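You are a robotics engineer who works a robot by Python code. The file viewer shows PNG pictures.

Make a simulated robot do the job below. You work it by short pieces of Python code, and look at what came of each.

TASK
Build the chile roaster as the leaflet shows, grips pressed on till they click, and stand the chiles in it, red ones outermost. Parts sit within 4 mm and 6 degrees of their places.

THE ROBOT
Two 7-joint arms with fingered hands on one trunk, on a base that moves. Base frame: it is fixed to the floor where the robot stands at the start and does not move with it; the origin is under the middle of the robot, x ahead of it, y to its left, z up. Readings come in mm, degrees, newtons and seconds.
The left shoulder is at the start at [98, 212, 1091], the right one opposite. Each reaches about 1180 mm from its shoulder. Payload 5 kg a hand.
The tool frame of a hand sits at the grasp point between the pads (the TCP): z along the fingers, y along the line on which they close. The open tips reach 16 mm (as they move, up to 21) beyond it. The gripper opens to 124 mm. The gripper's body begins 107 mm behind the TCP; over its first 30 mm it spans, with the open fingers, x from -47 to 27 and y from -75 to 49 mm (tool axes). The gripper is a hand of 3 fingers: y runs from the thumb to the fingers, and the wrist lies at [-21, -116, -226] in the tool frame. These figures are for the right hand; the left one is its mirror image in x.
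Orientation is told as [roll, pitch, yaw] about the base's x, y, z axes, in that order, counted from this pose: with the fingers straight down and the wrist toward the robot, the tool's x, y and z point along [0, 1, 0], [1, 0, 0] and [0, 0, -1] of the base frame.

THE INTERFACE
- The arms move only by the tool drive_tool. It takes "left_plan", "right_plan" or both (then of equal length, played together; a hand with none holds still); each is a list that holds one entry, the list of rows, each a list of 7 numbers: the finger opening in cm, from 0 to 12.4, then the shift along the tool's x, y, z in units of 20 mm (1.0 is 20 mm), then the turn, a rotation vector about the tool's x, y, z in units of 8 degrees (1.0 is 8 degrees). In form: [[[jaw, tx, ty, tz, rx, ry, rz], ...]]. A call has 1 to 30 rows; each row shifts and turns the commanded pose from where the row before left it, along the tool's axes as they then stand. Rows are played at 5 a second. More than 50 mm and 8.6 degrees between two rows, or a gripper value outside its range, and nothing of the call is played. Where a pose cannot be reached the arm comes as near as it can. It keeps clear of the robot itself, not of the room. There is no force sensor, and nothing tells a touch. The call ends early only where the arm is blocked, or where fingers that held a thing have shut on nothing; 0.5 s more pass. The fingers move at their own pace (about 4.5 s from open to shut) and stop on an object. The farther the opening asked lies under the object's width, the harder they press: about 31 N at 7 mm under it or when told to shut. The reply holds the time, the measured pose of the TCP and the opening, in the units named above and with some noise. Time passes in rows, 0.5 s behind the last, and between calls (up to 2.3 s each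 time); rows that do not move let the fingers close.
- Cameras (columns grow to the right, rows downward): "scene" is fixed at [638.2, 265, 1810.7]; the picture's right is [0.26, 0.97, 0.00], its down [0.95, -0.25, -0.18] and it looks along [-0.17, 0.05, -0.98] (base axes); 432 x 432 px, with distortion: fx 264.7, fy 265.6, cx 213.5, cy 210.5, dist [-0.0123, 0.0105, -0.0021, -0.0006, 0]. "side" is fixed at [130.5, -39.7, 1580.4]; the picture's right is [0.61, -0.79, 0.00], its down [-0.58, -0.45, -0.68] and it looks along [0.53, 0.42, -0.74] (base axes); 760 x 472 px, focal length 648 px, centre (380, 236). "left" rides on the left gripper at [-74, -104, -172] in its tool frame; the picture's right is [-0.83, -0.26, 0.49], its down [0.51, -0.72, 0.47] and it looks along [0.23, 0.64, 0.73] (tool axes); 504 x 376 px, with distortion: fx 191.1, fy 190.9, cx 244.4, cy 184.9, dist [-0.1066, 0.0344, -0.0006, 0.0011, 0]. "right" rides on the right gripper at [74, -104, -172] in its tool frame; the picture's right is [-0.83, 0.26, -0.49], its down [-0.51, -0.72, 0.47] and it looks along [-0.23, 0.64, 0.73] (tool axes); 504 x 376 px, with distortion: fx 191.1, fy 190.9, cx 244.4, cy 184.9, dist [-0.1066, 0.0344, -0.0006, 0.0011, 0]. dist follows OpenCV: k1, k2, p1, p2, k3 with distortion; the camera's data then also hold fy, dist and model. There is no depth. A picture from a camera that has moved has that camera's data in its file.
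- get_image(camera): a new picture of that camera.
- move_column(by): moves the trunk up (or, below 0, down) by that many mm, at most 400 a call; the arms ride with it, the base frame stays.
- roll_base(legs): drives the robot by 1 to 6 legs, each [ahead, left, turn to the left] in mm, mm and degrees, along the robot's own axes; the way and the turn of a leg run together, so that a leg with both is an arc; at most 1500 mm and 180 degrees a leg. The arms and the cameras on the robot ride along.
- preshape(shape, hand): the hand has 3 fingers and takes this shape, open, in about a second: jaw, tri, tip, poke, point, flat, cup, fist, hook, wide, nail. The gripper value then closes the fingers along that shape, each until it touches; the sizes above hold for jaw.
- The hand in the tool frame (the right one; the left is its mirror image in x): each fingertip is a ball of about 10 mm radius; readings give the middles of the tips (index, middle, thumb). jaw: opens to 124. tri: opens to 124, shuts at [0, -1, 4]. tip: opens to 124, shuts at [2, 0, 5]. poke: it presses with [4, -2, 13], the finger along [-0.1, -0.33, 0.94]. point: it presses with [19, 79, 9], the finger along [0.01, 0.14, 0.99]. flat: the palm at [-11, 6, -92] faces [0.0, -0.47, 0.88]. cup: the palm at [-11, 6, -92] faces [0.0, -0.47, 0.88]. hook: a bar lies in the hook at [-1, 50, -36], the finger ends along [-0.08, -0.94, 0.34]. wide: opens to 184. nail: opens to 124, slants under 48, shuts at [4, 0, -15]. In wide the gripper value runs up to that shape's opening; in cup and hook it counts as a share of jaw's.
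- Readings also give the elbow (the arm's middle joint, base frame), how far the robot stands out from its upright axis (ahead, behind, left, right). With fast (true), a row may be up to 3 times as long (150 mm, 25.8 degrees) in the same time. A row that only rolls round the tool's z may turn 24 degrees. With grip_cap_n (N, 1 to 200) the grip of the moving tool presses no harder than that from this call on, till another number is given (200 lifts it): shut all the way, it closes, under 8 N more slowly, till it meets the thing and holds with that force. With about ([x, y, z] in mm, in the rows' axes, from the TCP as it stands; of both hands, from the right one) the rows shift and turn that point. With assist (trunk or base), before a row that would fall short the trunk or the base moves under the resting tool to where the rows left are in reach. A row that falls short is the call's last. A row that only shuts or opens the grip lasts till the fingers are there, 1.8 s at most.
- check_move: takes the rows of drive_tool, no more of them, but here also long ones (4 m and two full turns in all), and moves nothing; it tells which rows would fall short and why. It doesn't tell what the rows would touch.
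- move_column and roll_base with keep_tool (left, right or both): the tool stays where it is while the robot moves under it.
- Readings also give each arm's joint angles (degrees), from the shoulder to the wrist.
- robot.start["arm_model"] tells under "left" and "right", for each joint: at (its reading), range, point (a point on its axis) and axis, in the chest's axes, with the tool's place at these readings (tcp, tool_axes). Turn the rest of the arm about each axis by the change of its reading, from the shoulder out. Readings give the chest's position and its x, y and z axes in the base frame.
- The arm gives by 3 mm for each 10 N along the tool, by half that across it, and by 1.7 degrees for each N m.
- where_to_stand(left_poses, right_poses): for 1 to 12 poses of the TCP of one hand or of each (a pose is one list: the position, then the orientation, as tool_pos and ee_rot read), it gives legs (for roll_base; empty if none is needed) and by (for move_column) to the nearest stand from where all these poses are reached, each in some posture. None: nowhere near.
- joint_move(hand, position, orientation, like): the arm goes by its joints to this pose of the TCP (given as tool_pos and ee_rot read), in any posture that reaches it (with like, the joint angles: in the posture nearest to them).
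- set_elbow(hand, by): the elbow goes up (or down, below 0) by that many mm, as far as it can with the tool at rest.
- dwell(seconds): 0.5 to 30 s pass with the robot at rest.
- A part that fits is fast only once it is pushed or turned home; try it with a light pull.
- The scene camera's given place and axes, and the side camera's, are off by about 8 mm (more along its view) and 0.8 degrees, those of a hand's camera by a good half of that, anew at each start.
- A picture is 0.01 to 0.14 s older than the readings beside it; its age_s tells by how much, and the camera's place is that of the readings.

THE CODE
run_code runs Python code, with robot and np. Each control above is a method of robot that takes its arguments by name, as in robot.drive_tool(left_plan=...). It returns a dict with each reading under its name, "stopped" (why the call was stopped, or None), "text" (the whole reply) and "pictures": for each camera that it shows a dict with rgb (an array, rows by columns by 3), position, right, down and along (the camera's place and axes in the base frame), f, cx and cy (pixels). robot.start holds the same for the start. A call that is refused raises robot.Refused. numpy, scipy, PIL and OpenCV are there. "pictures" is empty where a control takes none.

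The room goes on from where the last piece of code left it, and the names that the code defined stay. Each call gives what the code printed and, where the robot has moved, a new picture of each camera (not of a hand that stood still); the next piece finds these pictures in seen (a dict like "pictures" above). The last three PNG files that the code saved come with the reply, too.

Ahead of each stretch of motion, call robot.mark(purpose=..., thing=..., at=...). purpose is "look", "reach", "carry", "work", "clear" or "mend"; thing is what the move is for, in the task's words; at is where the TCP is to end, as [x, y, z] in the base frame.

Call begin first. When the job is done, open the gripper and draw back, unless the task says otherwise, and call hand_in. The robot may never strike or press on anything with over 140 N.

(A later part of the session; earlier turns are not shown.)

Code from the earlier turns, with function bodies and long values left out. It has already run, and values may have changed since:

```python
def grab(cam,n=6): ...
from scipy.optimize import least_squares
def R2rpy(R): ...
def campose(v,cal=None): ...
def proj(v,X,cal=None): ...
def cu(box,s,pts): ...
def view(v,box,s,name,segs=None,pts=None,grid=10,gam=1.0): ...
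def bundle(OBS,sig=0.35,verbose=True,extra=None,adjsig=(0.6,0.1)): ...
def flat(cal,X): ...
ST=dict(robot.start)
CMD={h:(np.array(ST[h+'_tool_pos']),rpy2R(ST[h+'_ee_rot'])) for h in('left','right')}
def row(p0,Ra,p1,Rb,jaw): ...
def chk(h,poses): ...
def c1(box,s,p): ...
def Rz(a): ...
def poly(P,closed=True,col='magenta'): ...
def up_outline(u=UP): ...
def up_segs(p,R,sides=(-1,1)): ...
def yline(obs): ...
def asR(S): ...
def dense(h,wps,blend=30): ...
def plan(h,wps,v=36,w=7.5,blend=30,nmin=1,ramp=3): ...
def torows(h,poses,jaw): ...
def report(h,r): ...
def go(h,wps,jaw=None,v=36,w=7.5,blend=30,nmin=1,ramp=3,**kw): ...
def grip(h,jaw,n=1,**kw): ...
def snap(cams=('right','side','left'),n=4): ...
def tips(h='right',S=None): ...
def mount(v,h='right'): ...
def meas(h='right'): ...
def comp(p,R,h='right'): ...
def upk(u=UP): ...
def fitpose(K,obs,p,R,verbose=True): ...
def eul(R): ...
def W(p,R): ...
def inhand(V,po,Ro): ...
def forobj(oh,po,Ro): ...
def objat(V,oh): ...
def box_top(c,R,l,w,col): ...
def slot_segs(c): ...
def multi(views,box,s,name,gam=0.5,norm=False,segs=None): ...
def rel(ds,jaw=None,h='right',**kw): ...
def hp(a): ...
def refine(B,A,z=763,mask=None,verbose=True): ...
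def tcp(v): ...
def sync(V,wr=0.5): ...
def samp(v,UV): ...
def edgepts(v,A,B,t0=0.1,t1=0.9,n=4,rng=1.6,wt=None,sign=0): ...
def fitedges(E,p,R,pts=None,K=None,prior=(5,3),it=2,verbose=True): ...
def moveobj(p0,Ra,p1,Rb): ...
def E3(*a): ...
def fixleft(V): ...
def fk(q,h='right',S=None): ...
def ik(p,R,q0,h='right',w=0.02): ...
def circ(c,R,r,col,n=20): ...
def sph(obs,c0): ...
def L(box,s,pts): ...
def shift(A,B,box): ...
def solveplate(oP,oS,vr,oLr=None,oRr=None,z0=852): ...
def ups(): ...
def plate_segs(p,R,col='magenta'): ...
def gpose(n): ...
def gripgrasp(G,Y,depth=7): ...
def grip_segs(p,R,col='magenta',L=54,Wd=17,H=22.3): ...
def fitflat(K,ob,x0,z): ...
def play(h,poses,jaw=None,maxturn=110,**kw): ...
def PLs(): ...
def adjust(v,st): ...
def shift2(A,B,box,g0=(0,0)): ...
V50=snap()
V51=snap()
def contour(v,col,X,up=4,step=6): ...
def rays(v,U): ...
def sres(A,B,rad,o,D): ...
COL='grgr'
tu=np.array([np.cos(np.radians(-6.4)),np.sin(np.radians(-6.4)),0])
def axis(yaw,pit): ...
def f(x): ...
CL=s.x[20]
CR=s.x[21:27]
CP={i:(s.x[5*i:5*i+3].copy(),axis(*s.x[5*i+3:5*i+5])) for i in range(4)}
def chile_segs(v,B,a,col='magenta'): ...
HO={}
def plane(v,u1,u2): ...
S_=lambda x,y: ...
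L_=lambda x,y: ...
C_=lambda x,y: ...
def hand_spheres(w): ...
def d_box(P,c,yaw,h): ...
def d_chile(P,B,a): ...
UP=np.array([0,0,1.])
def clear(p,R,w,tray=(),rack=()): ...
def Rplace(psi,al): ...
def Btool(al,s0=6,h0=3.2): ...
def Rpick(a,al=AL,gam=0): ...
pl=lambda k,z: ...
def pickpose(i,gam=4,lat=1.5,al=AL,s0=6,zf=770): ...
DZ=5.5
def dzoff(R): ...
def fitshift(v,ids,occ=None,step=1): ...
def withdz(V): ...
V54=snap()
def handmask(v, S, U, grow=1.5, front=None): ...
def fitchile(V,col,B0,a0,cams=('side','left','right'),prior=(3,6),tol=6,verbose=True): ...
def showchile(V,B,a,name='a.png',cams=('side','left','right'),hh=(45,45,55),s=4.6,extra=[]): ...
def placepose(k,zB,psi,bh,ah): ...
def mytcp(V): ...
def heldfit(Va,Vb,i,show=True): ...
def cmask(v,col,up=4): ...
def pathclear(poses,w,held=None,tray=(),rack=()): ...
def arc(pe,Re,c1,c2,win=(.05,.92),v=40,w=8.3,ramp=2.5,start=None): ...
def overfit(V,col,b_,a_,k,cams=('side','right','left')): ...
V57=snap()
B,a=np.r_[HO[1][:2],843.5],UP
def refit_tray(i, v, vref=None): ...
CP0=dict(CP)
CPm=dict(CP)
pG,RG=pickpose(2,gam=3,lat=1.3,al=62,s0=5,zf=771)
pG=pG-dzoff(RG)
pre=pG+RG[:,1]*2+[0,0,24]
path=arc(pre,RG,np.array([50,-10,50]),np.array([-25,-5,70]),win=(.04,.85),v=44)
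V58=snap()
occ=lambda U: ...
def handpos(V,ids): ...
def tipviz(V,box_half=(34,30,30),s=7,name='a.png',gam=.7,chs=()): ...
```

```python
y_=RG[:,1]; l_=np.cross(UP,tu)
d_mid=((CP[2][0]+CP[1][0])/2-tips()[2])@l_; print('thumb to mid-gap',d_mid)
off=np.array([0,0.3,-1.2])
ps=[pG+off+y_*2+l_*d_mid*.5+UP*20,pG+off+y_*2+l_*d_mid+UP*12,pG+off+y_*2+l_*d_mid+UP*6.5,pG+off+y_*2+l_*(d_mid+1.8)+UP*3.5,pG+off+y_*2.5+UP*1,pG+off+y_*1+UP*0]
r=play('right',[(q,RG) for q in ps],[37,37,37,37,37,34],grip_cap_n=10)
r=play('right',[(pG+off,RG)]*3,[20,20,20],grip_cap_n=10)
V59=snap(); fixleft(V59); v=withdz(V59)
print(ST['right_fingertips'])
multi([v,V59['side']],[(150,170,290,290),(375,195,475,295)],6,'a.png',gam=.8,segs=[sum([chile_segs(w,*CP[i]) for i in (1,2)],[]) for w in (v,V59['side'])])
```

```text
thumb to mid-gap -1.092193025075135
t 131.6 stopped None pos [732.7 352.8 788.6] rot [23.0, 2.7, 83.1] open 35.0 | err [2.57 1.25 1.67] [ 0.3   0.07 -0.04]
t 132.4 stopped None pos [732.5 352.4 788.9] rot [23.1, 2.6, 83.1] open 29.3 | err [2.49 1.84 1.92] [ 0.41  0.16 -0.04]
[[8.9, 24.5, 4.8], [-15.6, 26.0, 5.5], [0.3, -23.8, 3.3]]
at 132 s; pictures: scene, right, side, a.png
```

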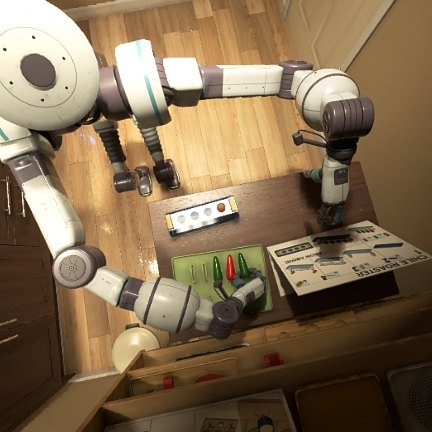

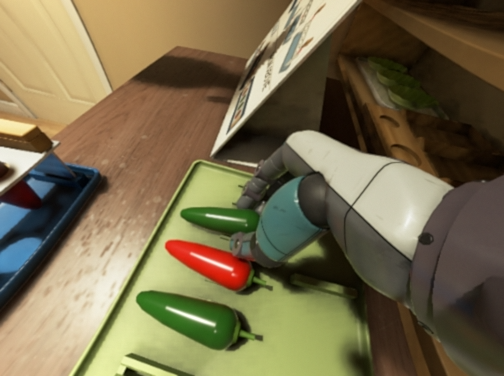

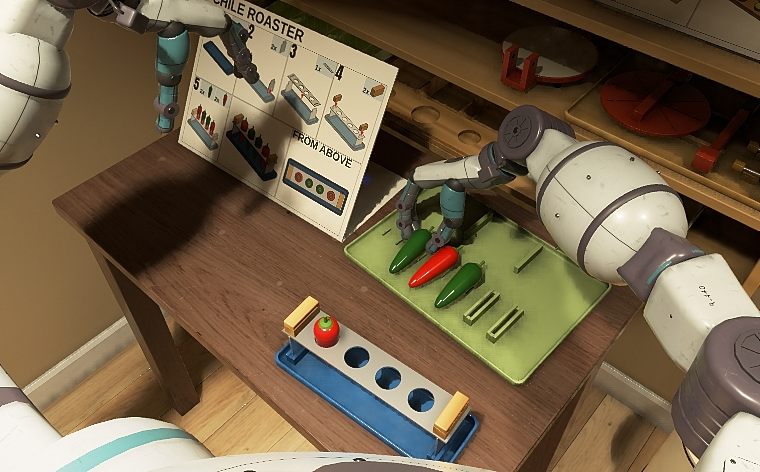

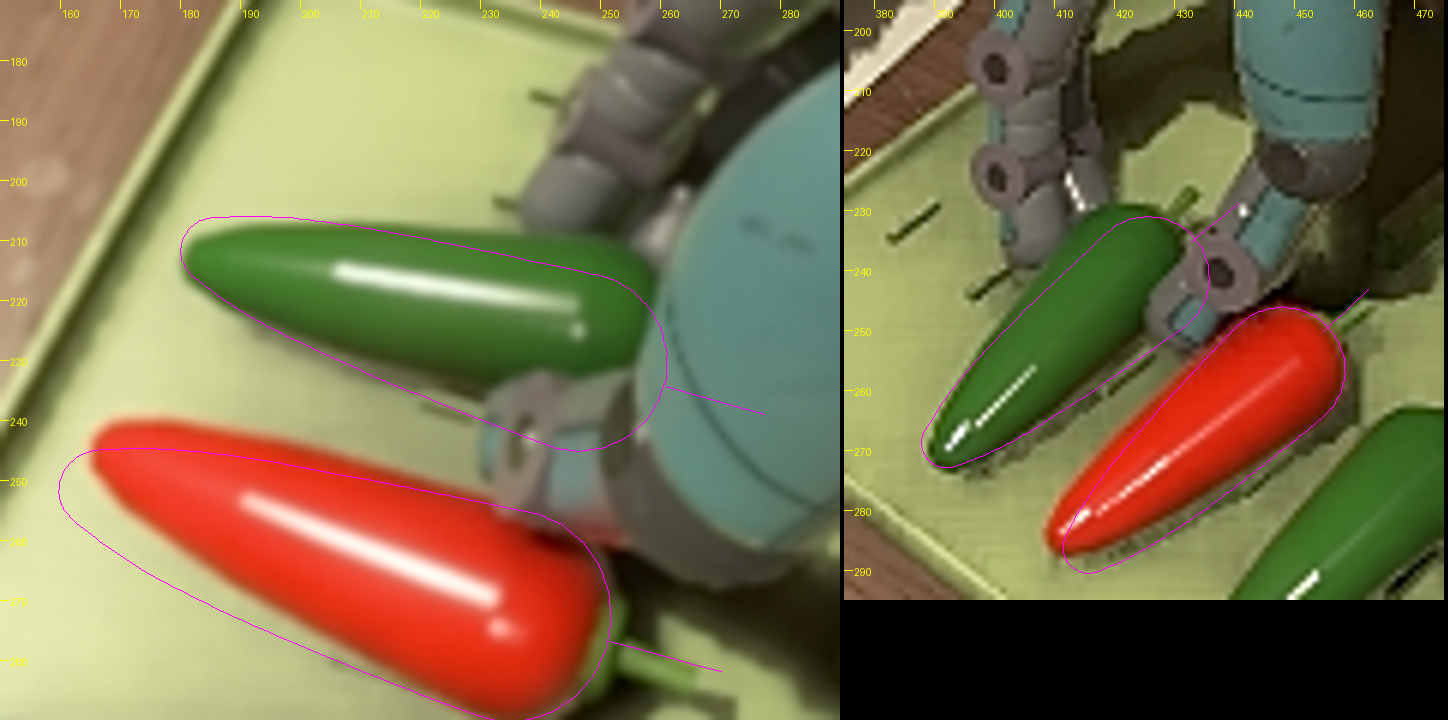

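```python
refit_tray(2,V59['side'])
robot.mark(purpose='carry',thing='green chile',at=[473,267,849])
r=rel([[0,0.3,3],[0,0.3,9],[0,0,19],[0,-2,33],[-2,-6,48]])
V60=snap(); fixleft(V60); print(ST['right_fingertips'])
v=withdz(V60)
print('inhand tip shift',shift(V59['right'],V60['right'],(178,204,230,232)))
multi([V59['right'],v],(160,170,280,270),6,'b.png',gam=.8)
bh,ah=heldfit(V59,V60,2)
```

```text
2 moved [-0.37  6.31  5.61 -0.08]
t 133.9 stopped None pos [728.7 344.8 835.4] rot [22.9, 2.7, 83.1] open 29.0 | err [0.69 0.24 0.42] [ 0.29 -0.03 -0.03]
[[9.2, 24.4, 3.9], [-15.6, 26.0, 5.5], [-0.5, -24.1, 4.0]]
inhand tip shift [0.47 0.42]
fit [ 1.32 -0.81  1.54  1.91  0.84 -0.02 -0.59 -0.08] [('side', 63), ('left', 43), ('right', 72)] med 0.5
in hand [-4.54  1.87  3.28] [-0.86  0.1  -0.5 ] alpha 59.8
at 134 s; pictures: scene, right, side, b.png, a.png
```

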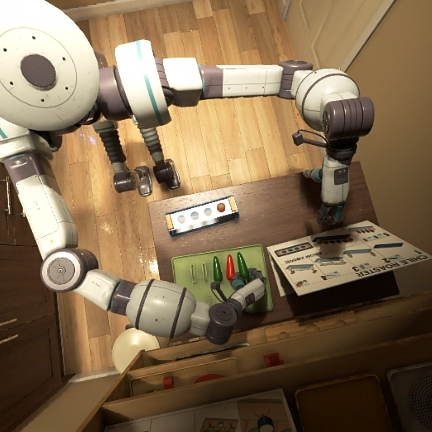

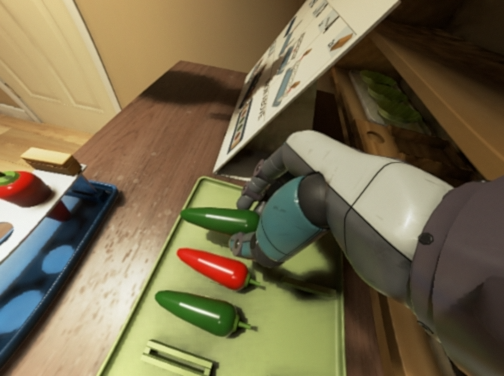

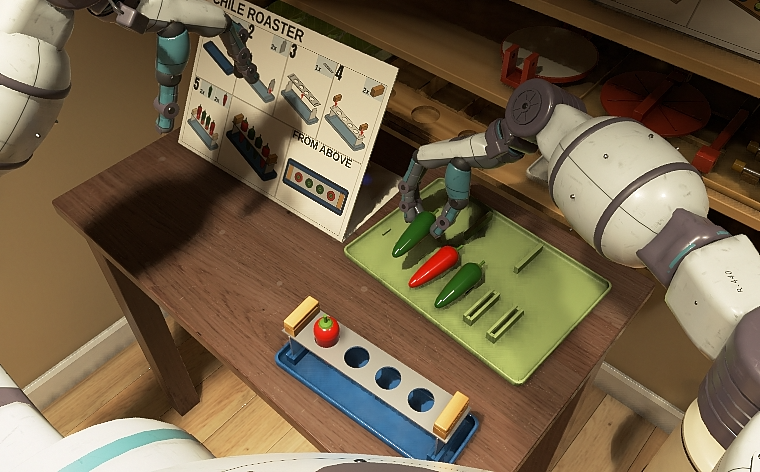

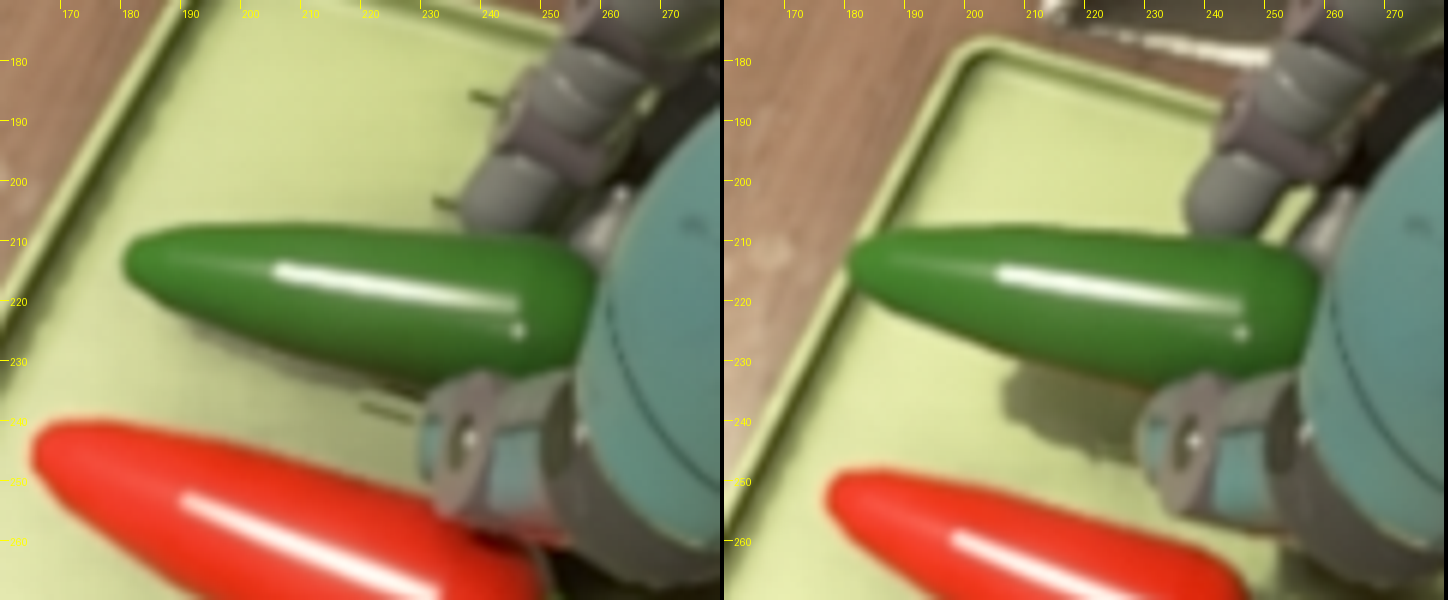

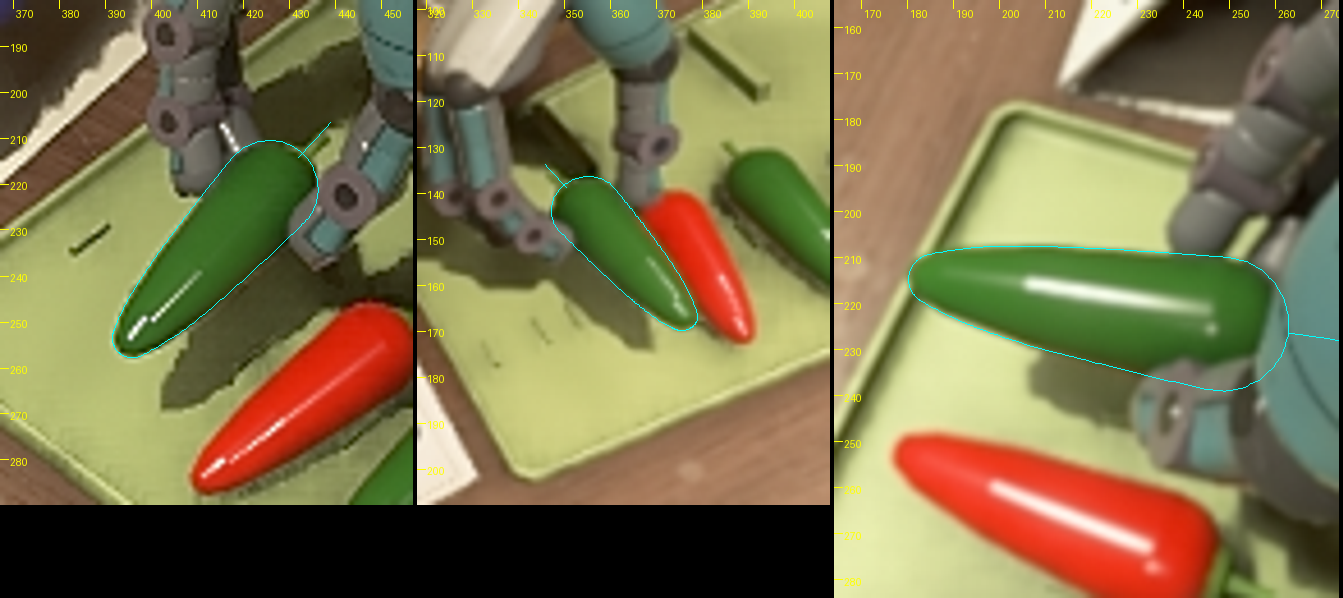

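```python
pF,RF=placepose(2,844,172,bh,ah); print(pF,R2rpy(RF),clear(pF+dzoff(RF),RF,44,rack=(1,)))
pP,RPl=placepose(2,917,172,bh,ah)
path=arc(pP,RPl,np.array([-50,-35,85]),np.array([70,0,45]))
pc=pathclear(path,29,(bh,ah),tray=range(2),rack=(1,)); print(len(path),pc)
assert min(x[0] for x in pc.values())>8
robot.mark(purpose='carry',thing='green chile',at=[float(x) for x in pF])
r=play('right',path,20,maxturn=135)
def overview(k,b_,a_,tipring=True):
    V=snap(); fixleft(V); withdz(V); V['scene']=grab('scene',2)
    pb,Rb=mytcp(V); B,a=pb+Rb@b_,Rb@a_; print('B-hole',B-HO[k],'axis',a,'fingers',ST['right_fingertips'],tips()[:,2]-DZ)
    ex=circ(HO[k],np.eye(3),16.75,'magenta')+circ(np.r_[HO[k][:2],760],np.eye(3),6,'yellow')
    showchile(V,B,a,cams=('side','right'),hh=(42,62),s=6.5,extra=ex)
    u=proj(V['scene'],B)[0].astype(int); view(V['scene'],(u[0]-16,u[1]-16,u[0]+16,u[1]+16),16,'b.png',segs=chile_segs(V['scene'],B,a,'cyan'),gam=1.1)
    return V
V61=overview(2,bh,ah)
```

```text
[474.47 270.02 847.07] [-59.68  -5.5  172.  ] {'plate': (3.7, 'ix'), 'h1': (24.2, 'md')}
17 {'chile-plate': (10.8, '', 16), 'chile-h1': (26.2, '', 16)}
t 137.6 stopped None pos [474.9 271.  919.6] rot [-59.9, -5.9, 171.6] open 29.7 | err [ 0.43  0.98 -0.47] [ 0.28  0.36 -0.42]
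B-hole [-0.36 -0.5  94.29] axis [ 0.   -0.01  1.  ] fingers [[9.2, 24.4, 3.9], [-15.6, 26.0, 5.5], [0.1, -23.6, 3.0]] [906.75 927.45 910.09]
at 138 s; pictures: scene, right, side, a.png, b.png
```

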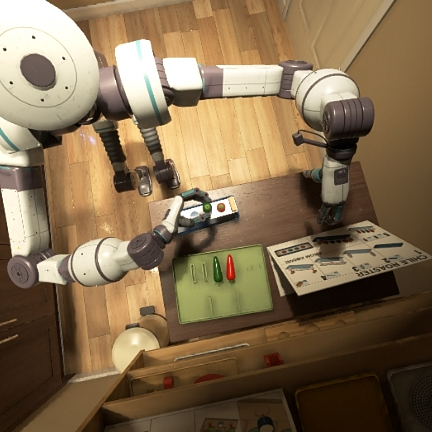

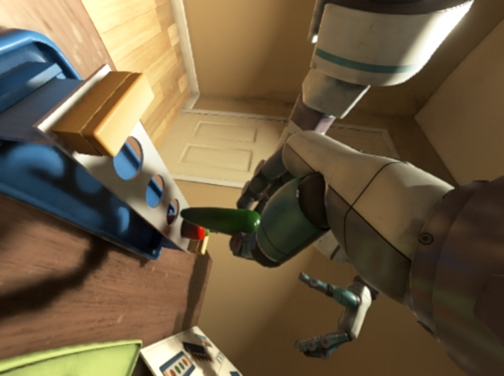

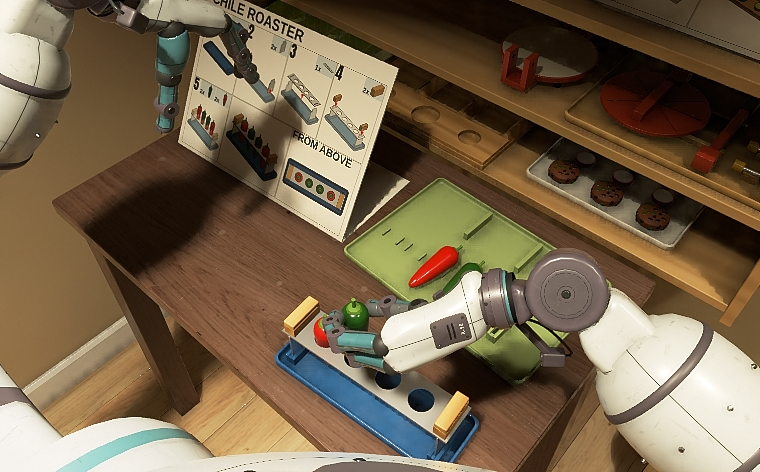

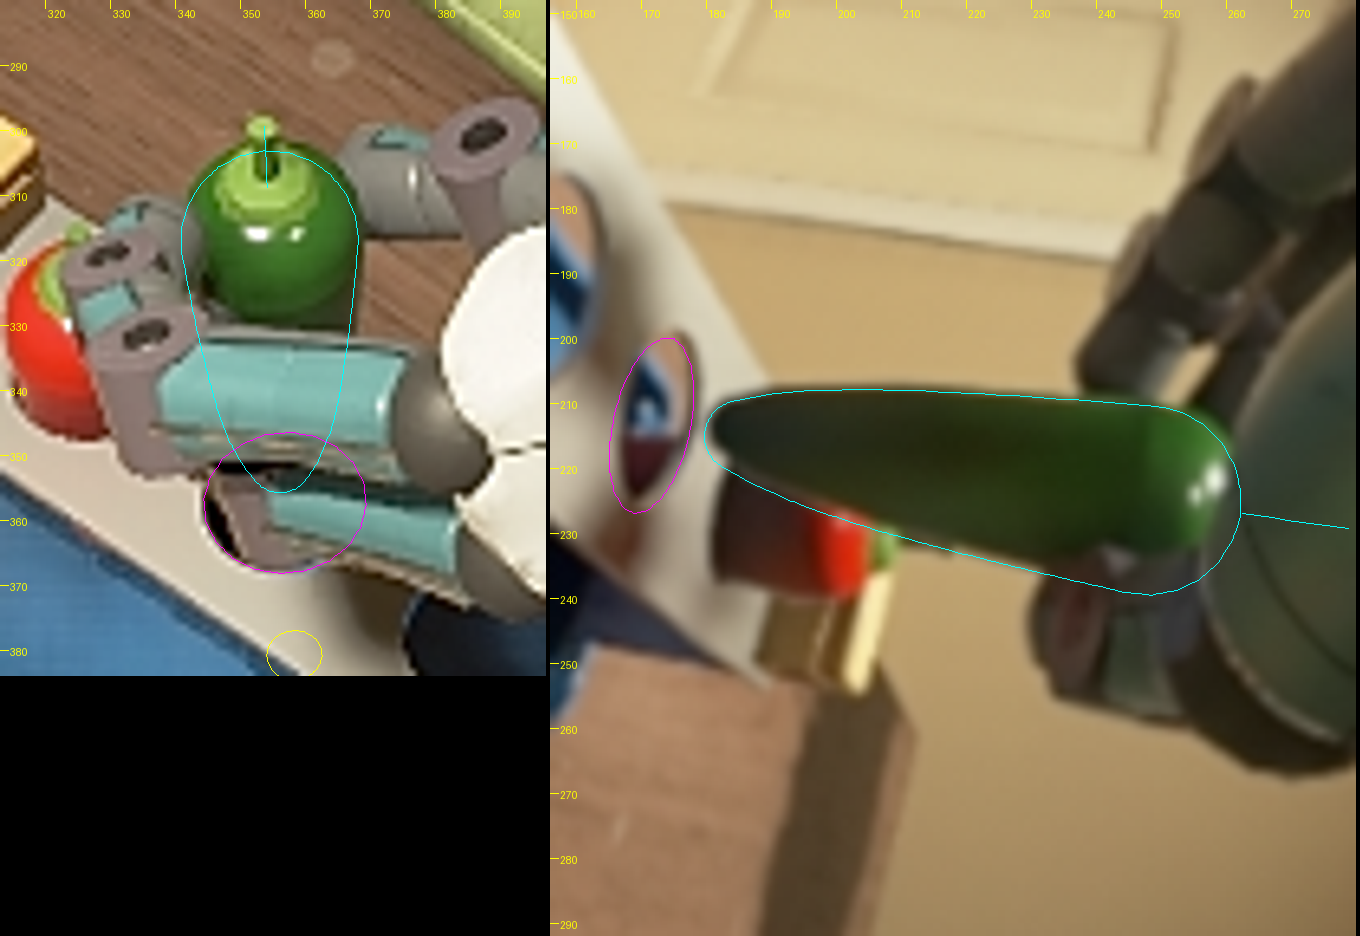

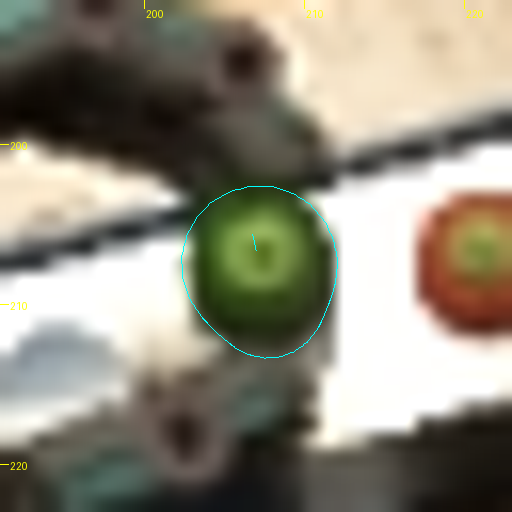

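```python
r=rel([[.1,-.2,-8],[.2,-.4,-24],[.3,-.5,-42],[.3,-.5,-56],[.3,-.5,-65],[.3,-.5,-70.5],[.3,-.5,-73.3]])
V62=overview(2,bh,ah)
print('frame',shift(V60['side'],V62['side'],(428,415,455,447)),shift(V60['side'],V62['side'],(282,295,315,335)))
```

```text
t 139.4 stopped None pos [475.6 270.4 847.9] rot [-59.9, -5.5, 171.8] open 29.8 | err [0.83 0.88 1.13] [ 0.22 -0.04 -0.22]
B-hole [ 0.74 -0.26 22.29] axis [-0. -0.  1.] fingers [[8.9, 24.4, 4.9], [-15.6, 26.0, 5.5], [0.1, -23.6, 3.0]] [834.63 855.58 838.55]
frame [-0.   -0.02] [-0.   -0.01]
at 139 s; pictures: scene, right, side, a.png, b.png
```

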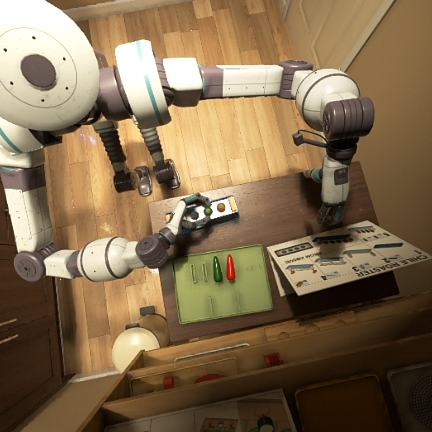

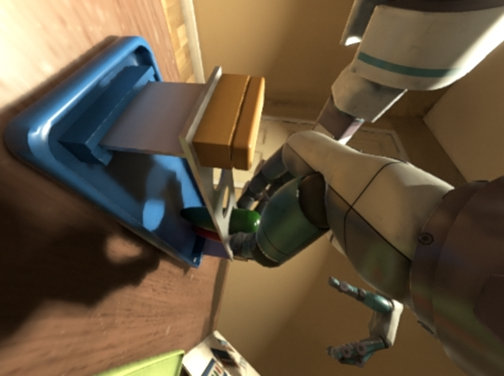

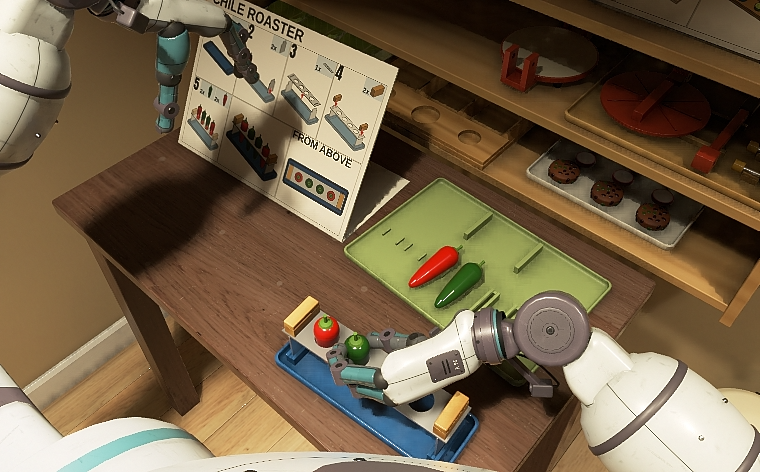

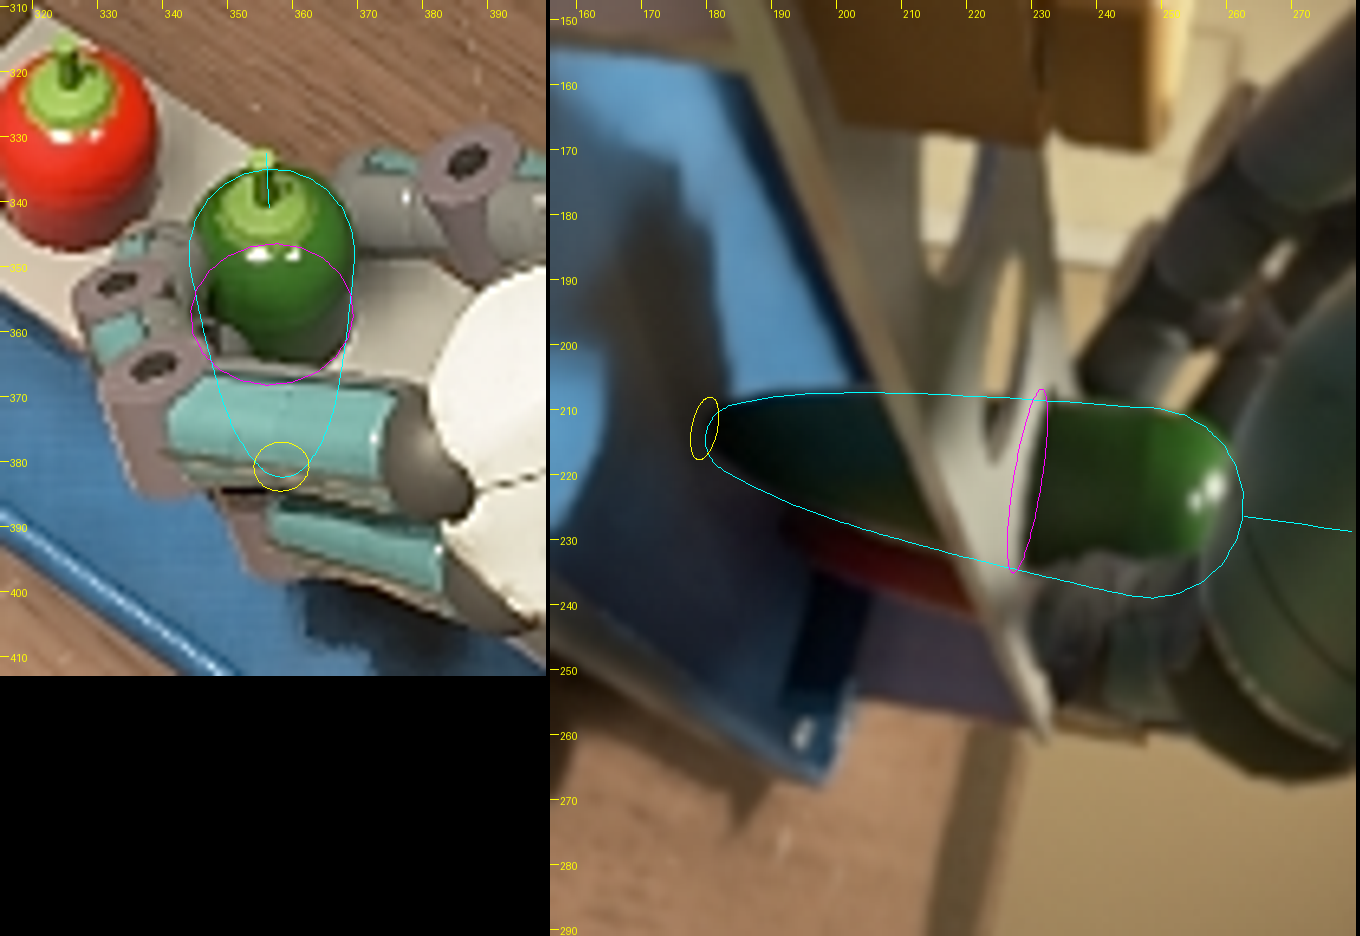

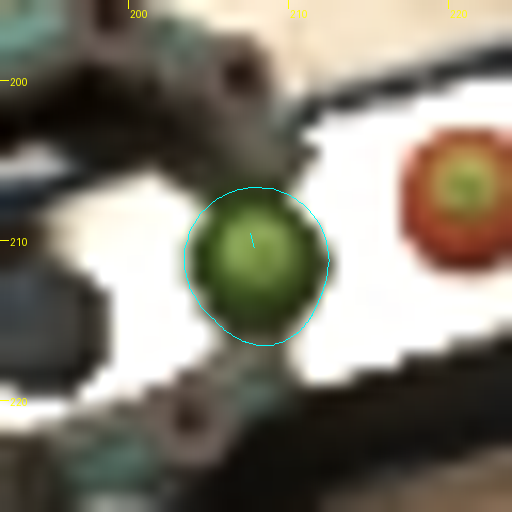

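```python
for i in(1,0): refit_tray(i,V62['side'])
print(CP[1],CP[0])
for al in(48,52,56):
  for s0 in(3,5):
    pg,Rg=pickpose(1,gam=2,lat=0.8,al=al,s0=s0,zf=770); b_=Rg.T@(CP[1][0]-pg)-[0,0,DZ]; b_[1]=0; a_=Rg.T@CP[1][1]
    print(al,s0,pathclear([(pg-dzoff(Rg)+Rg[:,1]*2,Rg)],36,tray=range(2)),b_,'wrist',pg+Rg@[-21,-116,-226])
    a_=a_+[0,.04,0]
    print('    ',[(psi,[clear(pq+dzoff(Rq),Rq,w,rack=(1,2))['gR'] for w in(29,42)]) for psi in(176,181,186,191) for pq,Rq in [placepose(4,845,psi,b_,a_)]])
view(V60['right'],(130,225,280,350),7,'a.png',gam=.8,segs=sum([chile_segs(V60['right'],*CP[i]) for i in range(2)],[]))
```

```text
1 moved [ 0.17  0.68 -4.74 -0.01]
0 moved [-0.21  1.65 -0.51 -0.05]
(array([728.67, 297.88, 776.6 ]), array([ 0.98, -0.19,  0.09])) (array([722.99, 248.85, 776.6 ]), array([ 0.99, -0.12,  0.09]))
48 3 {'floor': (0.9, 'md', 0), 'rib1': (22.6, 'md', 0), 'c0': (-3.0, 'th', 0), 'c1': (-0.7, 'th', 0), 'shelf': (13.9, '', 0)} [-5.71  0.    5.15] wrist [858.75 161.54 960.54]
     [(176, [(5.1, 'th'), (8.7, 'th')]), (181, [(4.8, 'ix'), (9.3, 'ix')]), (186, [(1.2, 'ix'), (5.7, 'ix')]), (191, [(-2.2, 'ix'), (2.3, 'ix')])]
48 5 {'floor': (0.9, 'md', 0), 'rib1': (24.3, 'md', 0), 'c0': (-2.8, 'th', 0), 'c1': (-0.5, 'th', 0), 'shelf': (15.7, '', 0)} [-7.3   0.    3.95] wrist [856.79 161.93 960.54]
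     [(176, [(3.5, 'th'), (7.5, 'th')]), (181, [(4.1, 'ix'), (8.8, 'ix')]), (186, [(0.4, 'ix'), (5.1, 'ix')]), (191, [(-3.3, 'ix'), (1.5, 'ix')])]
52 3 {'floor': (0.9, 'md', 0), 'rib1': (21.9, 'md', 0), 'c0': (-3.2, 'th', 0), 'c1': (-0.9, 'th', 0), 'shelf': (28.4, '', 0)} [-5.08  0.    4.82] wrist [846.48 164.38 970.24]
     [(176, [(3.7, 'th'), (7.6, 'th')]), (181, [(4.2, 'ix'), (8.8, 'ix')]), (186, [(0.8, 'ix'), (5.4, 'ix')]), (191, [(-2.8, 'ix'), (1.8, 'ix')])]
52 5 {'floor': (0.9, 'md', 0), 'rib1': (23.7, 'md', 0), 'c0': (-3.0, 'th', 0), 'c1': (-0.7, 'th', 0)} [-6.75  0.    3.74] wrist [844.52 164.76 970.24]
     [(176, [(2.2, 'th'), (6.4, 'th')]), (181, [(3.4, 'ix'), (8.2, 'ix')]), (186, [(0.1, 'ix'), (4.9, 'ix')]), (191, [(-3.6, 'ix'), (1.3, 'ix')])]
56 3 {'floor': (0.9, 'md', 0), 'rib1': (21.4, 'md', 0), 'c0': (-3.4, 'th', 0), 'c1': (-1.0, 'th', 0)} [-4.5   0.    4.38] wrist [833.51 167.31 978.99]
     [(176, [(2.3, 'th'), (6.5, 'th')]), (181, [(3.5, 'ix'), (8.3, 'ix')]), (186, [(0.2, 'ix'), (5.0, 'ix')]), (191, [(-3.1, 'ix'), (1.6, 'ix')])]
56 5 {'floor': (0.9, 'md', 0), 'rib1': (23.1, 'md', 0), 'c0': (-3.2, 'th', 0), 'c1': (-0.9, 'th', 0)} [-6.25  0.    3.42] wrist [831.56 167.7  978.99]
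     [(176, [(0.9, 'th'), (5.5, 'th')]), (181, [(2.9, 'ix'), (7.8, 'ix')]), (186, [(-0.5, 'ix'), (4.4, 'ix')]), (191, [(-3.6, 'ix'), (1.3, 'ix')])]
at 139 s; pictures: a.png
```

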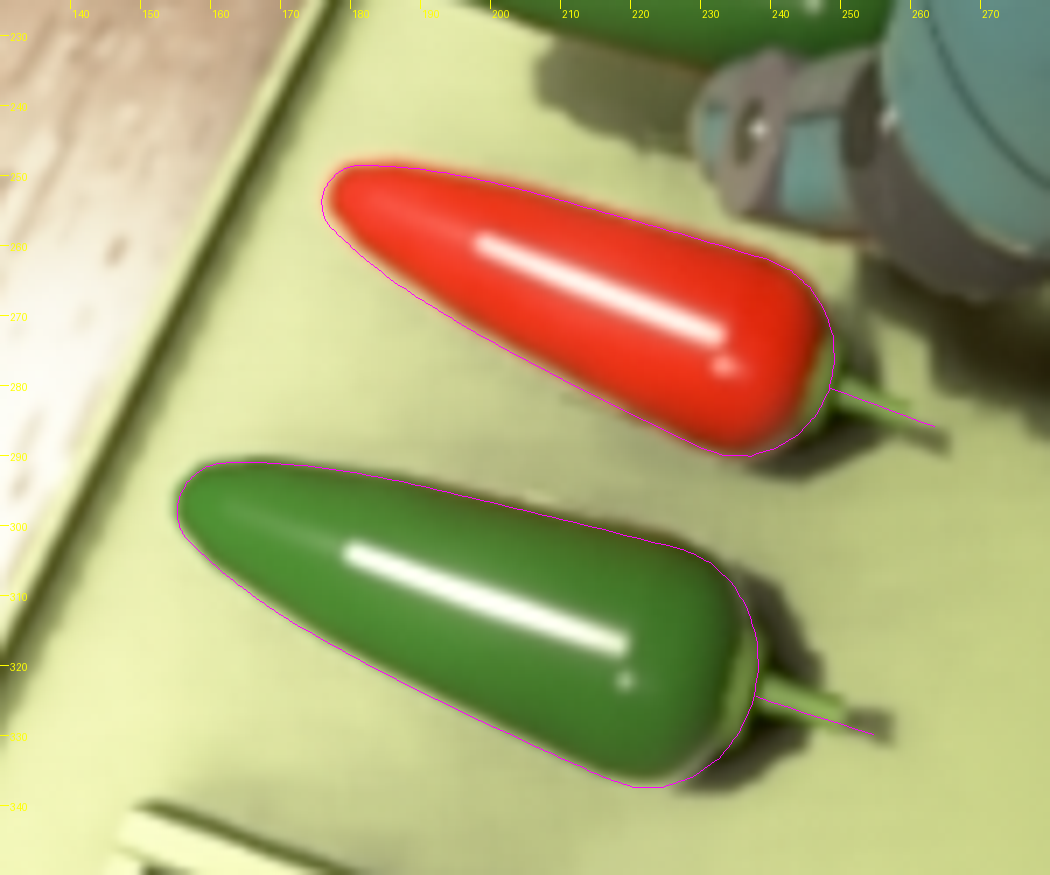

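```python
CPm=dict(CP); CP[1]=(CP[1][0],axis(-9.0,5.1))
pG,RG=pickpose(1,gam=3,lat=1.6,al=54,s0=5,zf=770); CP[1]=CPm[1]
pG=pG-dzoff(RG); pre=pG+RG[:,1]*2+[0,0,24]
c0,Rc=CMD['right']; c0=c0+[-.3,0,-.8]
up=[(c0+d,Rc) for d in np.array([[0,-1,3],[0,-4,13],[0,-8,29],[2,-10,46]])]
path=arc(pre,RG,np.array([45,-10,55]),np.array([-25,-5,70]),win=(.04,.85),v=44,start=up[-1])
pc=pathclear(path,40,tray=range(2),rack=(1,2)); print(len(path),pc,pathclear(up,44,rack=(1,2)))
assert min(x[0] for x in pc.values())>8
robot.mark(purpose='clear',thing='green chile',at=[float(x) for x in up[-1][0]])
r=play('right',[(c0,Rc)]*3,[29,37,44])
r=play('right',up,44)
robot.mark(purpose='reach',thing='red chile',at=[float(x) for x in pG])
r=play('right',path,37,maxturn=135)
V63=snap(); fixleft(V63)
e=handpos(V63,[1,0])
tipviz(V63,chs=[CP[1],CP[0]]); print(ST['right_fingertips'],ST['right_joint angles'],ST['right_elbow'])
view(V63['side'],(270,285,490,470),5,'b.png',gam=.8,segs=sum([chile_segs(V63['side'],np.r_[HO[k][:2],843.5],UP,'cyan') for k in(1,2)],[]))
```

```text
18 {'h2': (13.0, 'ix', 1), 'c0': (12.2, 'th', 17), 'c1': (12.0, 'md', 17), 'floor': (24.7, 'md', 17)} {'plate': (5.6, 'ix', 0), 'h2': (5.0, 'ix', 0)}
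t 141.1 stopped None pos [475.1 270.5 846.2] rot [-59.9, -5.4, 171.8] open 42.5 | err [0.63 0.98 0.23] [ 0.21 -0.13 -0.22]
t 142.4 stopped None pos [476.6 258.4 893.3] rot [-59.8, -5.4, 171.8] open 42.8 | err [ 0.13 -1.12  1.33] [ 0.11 -0.12 -0.21]
t 146.3 stopped None pos [726.7 302.  812.3] rot [31.0, 2.6, 80.8] open 37.7 | err [ 0.96 -1.09 -0.49] [0.4  0.04 0.06]
cam shift [-1.07  0.6  -1.22 -0.81 -1.02] rms 0.18 sd [0.24 0.17 0.5  0.09 0.1 ]
camera says TCP-cmd [-0.9  -0.03 -1.84]  readings [ 0.96 -1.09 -0.49]
[[9.0, 28.5, 5.0], [-16.0, 28.1, 5.5], [-0.6, -28.8, 2.8]] [120.1, -0.1, -92.3, 56.9, 128.1, -65.1, -23.6] [574.6, -176.1, 1043.3]
at 146 s; pictures: scene, right, side, a.png, b.png
```

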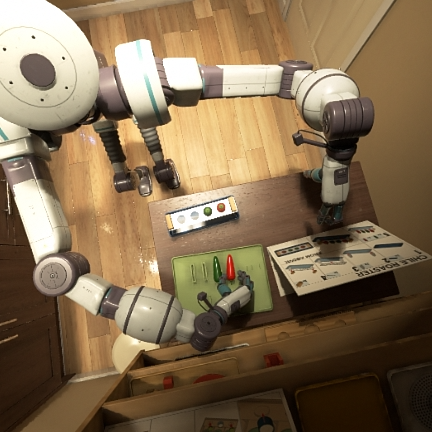

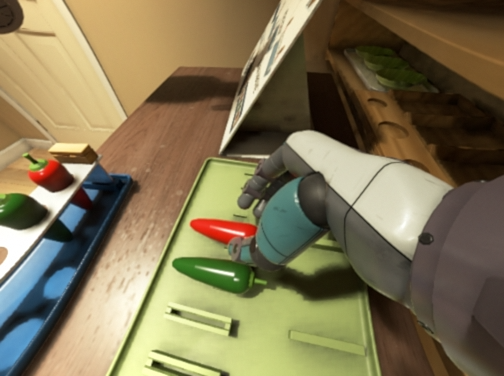

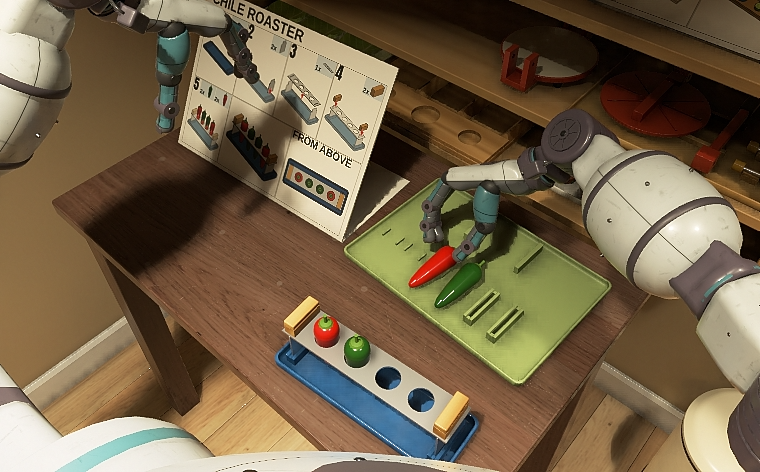

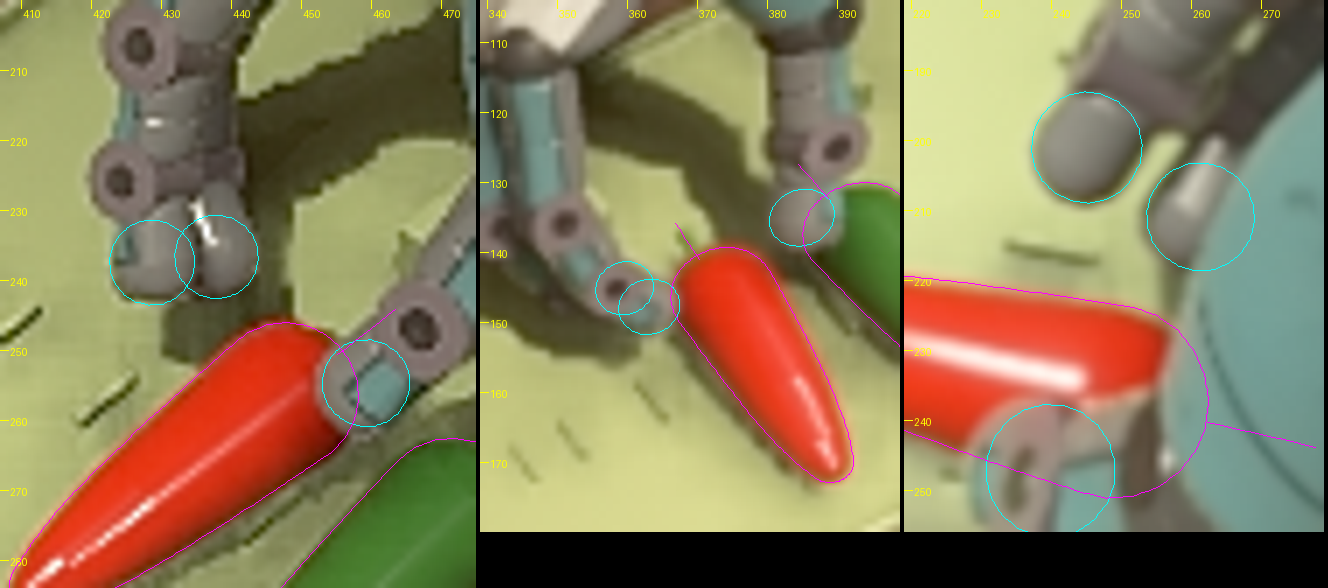

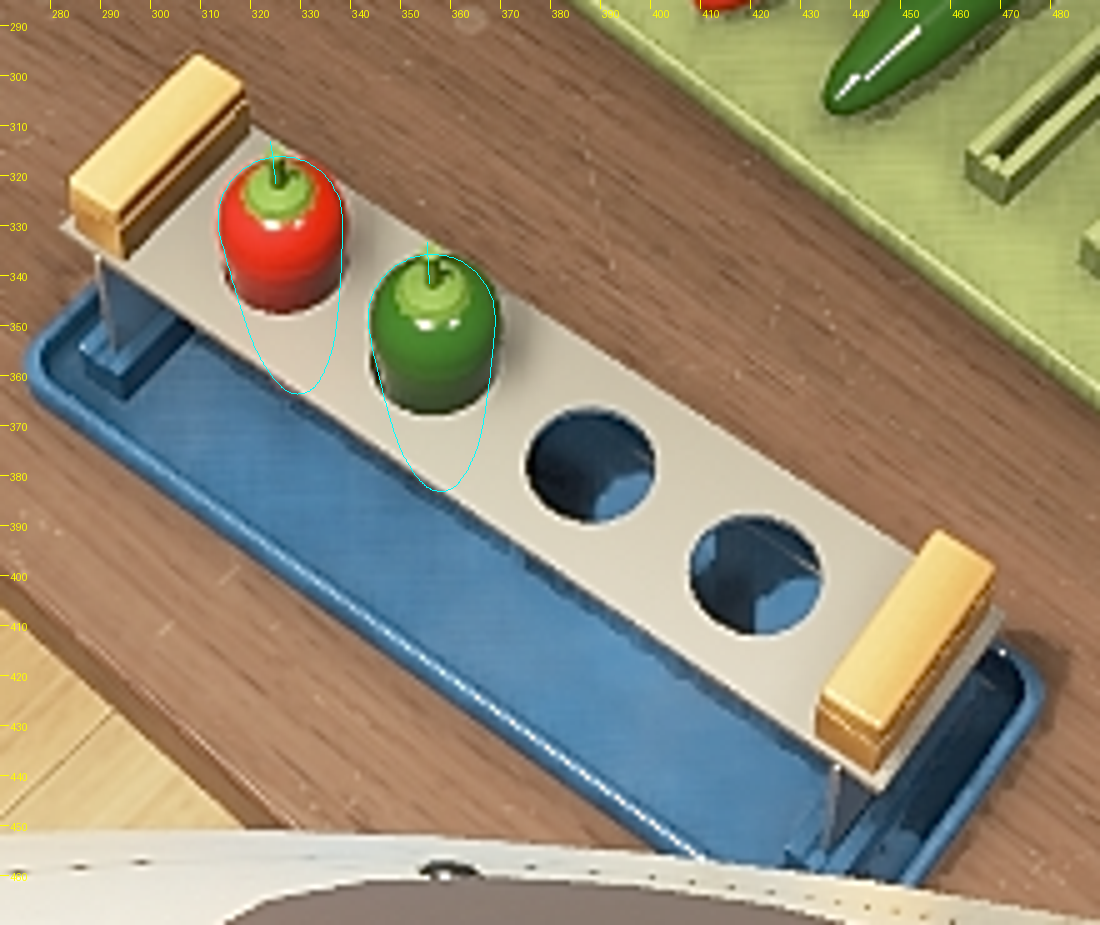

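```python
y_=RG[:,1]
d_mid=((CP[1][0]+CP[0][0])/2-tips()[2])@l_; print('thumb to mid-gap',d_mid)
off=np.array([-.8,0,-.2])
ps=[pG+off+y_*2+l_*d_mid*.5+UP*20,pG+off+y_*2+l_*d_mid+UP*12,pG+off+y_*2+l_*d_mid+UP*6.5,pG+off+y_*2+l_*d_mid*.4+UP*3,pG+off+y_*1.2+UP*.5]
r=play('right',[(q,RG) for q in ps],[37,37,37,37,34],grip_cap_n=10)
r=play('right',[(pG+off,RG)]*3,[20,20,20],grip_cap_n=10)
V64=snap(); fixleft(V64); v=withdz(V64)
print(ST['right_fingertips'])
multi([v,V64['side']],[(150,170,290,290),(395,210,495,310)],6,'a.png',gam=.8,segs=[sum([chile_segs(w,*CP[i]) for i in (1,0)],[]) for w in (v,V64['side'])])
```

```text
thumb to mid-gap 0.2617292176097467
t 147.8 stopped None pos [725.2 302.3 790.5] rot [30.8, 2.5, 80.6] open 33.3 | err [ 0.39 -0.01  1.37] [ 0.47 -0.17 -0.13]
t 148.5 stopped None pos [725.1 301.7 789.7] rot [30.7, 2.6, 80.6] open 31.7 | err [0.48 0.58 1.01] [ 0.35 -0.25 -0.12]
[[8.7, 23.3, 3.8], [-15.7, 26.2, 4.6], [0.2, -24.3, 2.6]]
at 149 s; pictures: scene, right, side, a.png
```

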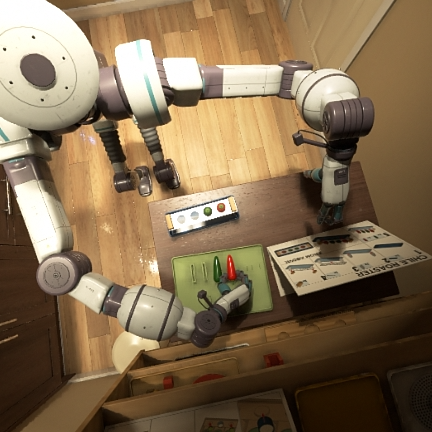

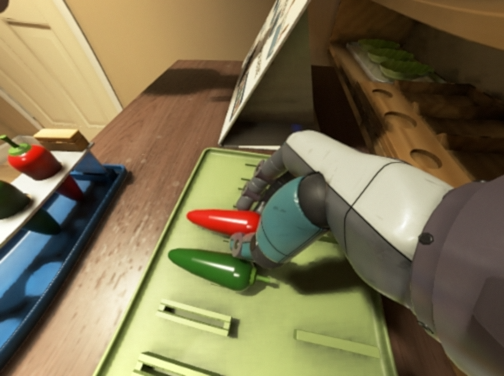

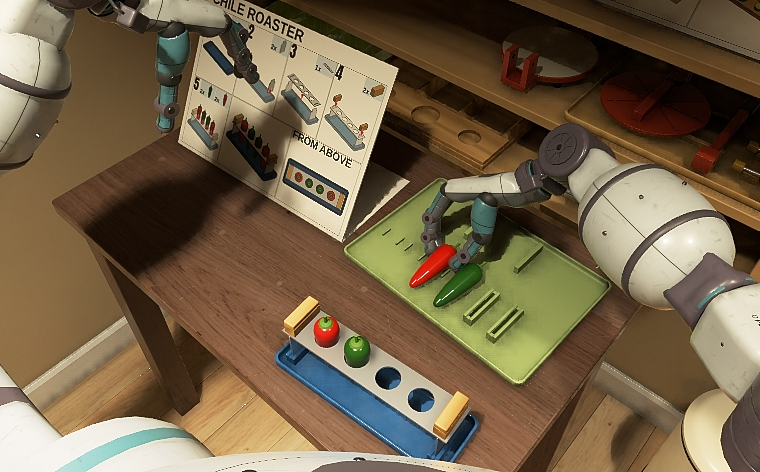

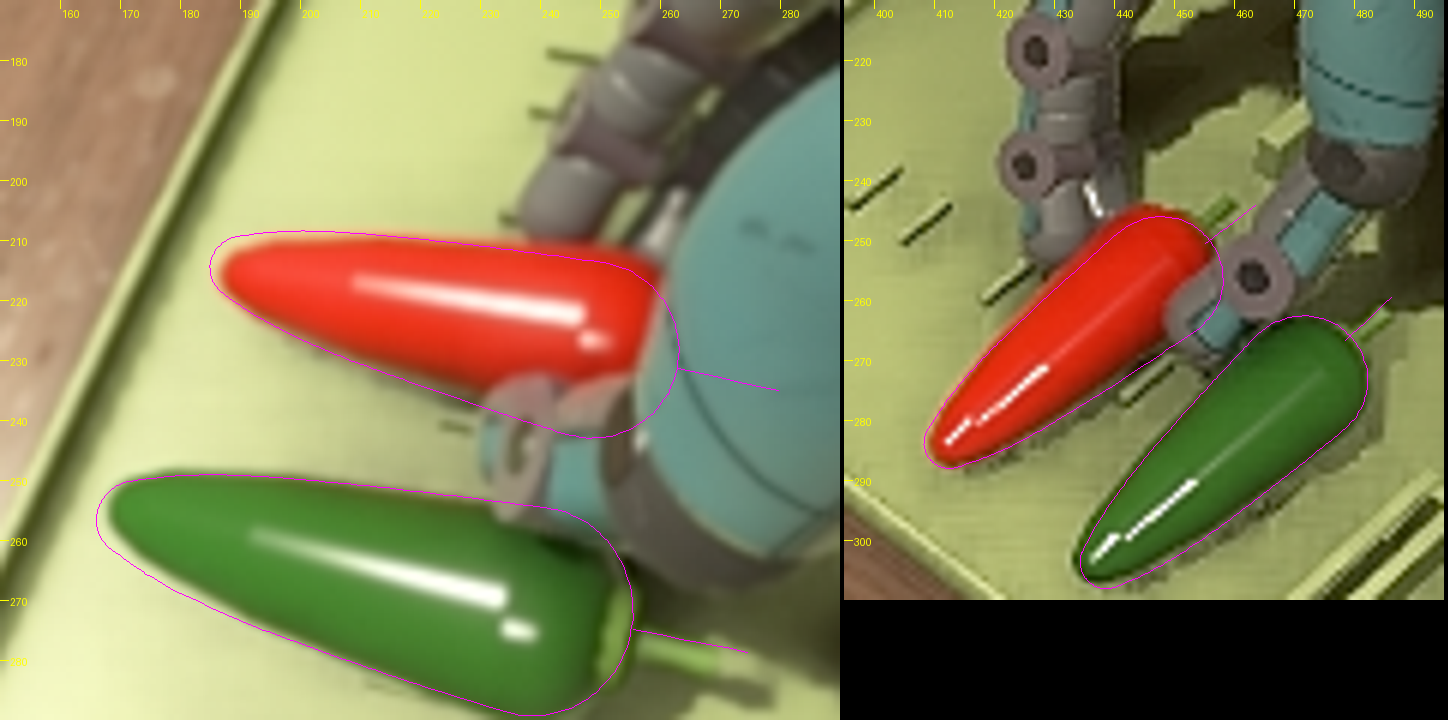

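```python
refit_tray(1,V64['side'])
robot.mark(purpose='carry',thing='red chile',at=[476,164,849])
r=rel([[0,0.3,3],[0,0.3,9],[-1,0,19],[-4,-2,33],[-10,-6,48]])
V65=snap(); fixleft(V65); print(ST['right_fingertips'])
v=withdz(V65)
print('inhand tip shift',shift(V64['right'],V65['right'],(183,206,230,234)))
multi([V64['right'],v],(160,170,280,270),6,'b.png',gam=.8)
bh,ah=heldfit(V64,V65,1)
for psi in(176,178,180,182,184):
    pq,Rq=placepose(4,844.5,psi,bh,ah); print(psi,clear(pq+dzoff(Rq),Rq,29,rack=(1,2)),clear(pq+dzoff(Rq),Rq,42,rack=(1,2)))
```

```text
1 moved [ 1.56  5.69 -0.11 -0.13]
t 149.9 stopped None pos [716.1 295.7 838.9] rot [30.6, 2.7, 80.5] open 29.2 | err [1.48 0.58 2.21] [ 0.24 -0.34 -0.22]
[[9.2, 22.7, 5.1], [-15.7, 26.2, 4.6], [-0.2, -24.0, 2.6]]
inhand tip shift [1.31 1.04]
fit [ 0.01 -2.27 -0.45  1.01  0.26 -0.6  -0.57 -0.44] [('side', 64), ('left', 47), ('right', 65)] med 0.7
in hand [-8.29  0.32  4.28] [-0.8   0.04 -0.6 ] alpha 53.2
176 {'plate': (0.5, 'ix'), 'gR': (0.5, 'th')} {'plate': (0.9, 'ix'), 'gR': (5.3, 'th')}
178 {'plate': (0.5, 'ix'), 'gR': (1.8, 'th')} {'plate': (0.9, 'ix'), 'gR': (6.6, 'th')}
180 {'plate': (0.5, 'ix'), 'gR': (2.9, 'ix')} {'plate': (0.8, 'ix'), 'gR': (7.9, 'ix')}
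182 {'plate': (0.5, 'ix'), 'gR': (1.5, 'ix')} {'plate': (0.8, 'ix'), 'gR': (6.5, 'ix')}
184 {'plate': (0.5, 'ix'), 'gR': (0.1, 'ix')} {'plate': (0.8, 'ix'), 'gR': (5.2, 'ix')}
at 150 s; pictures: scene, right, side, b.png, a.png
```

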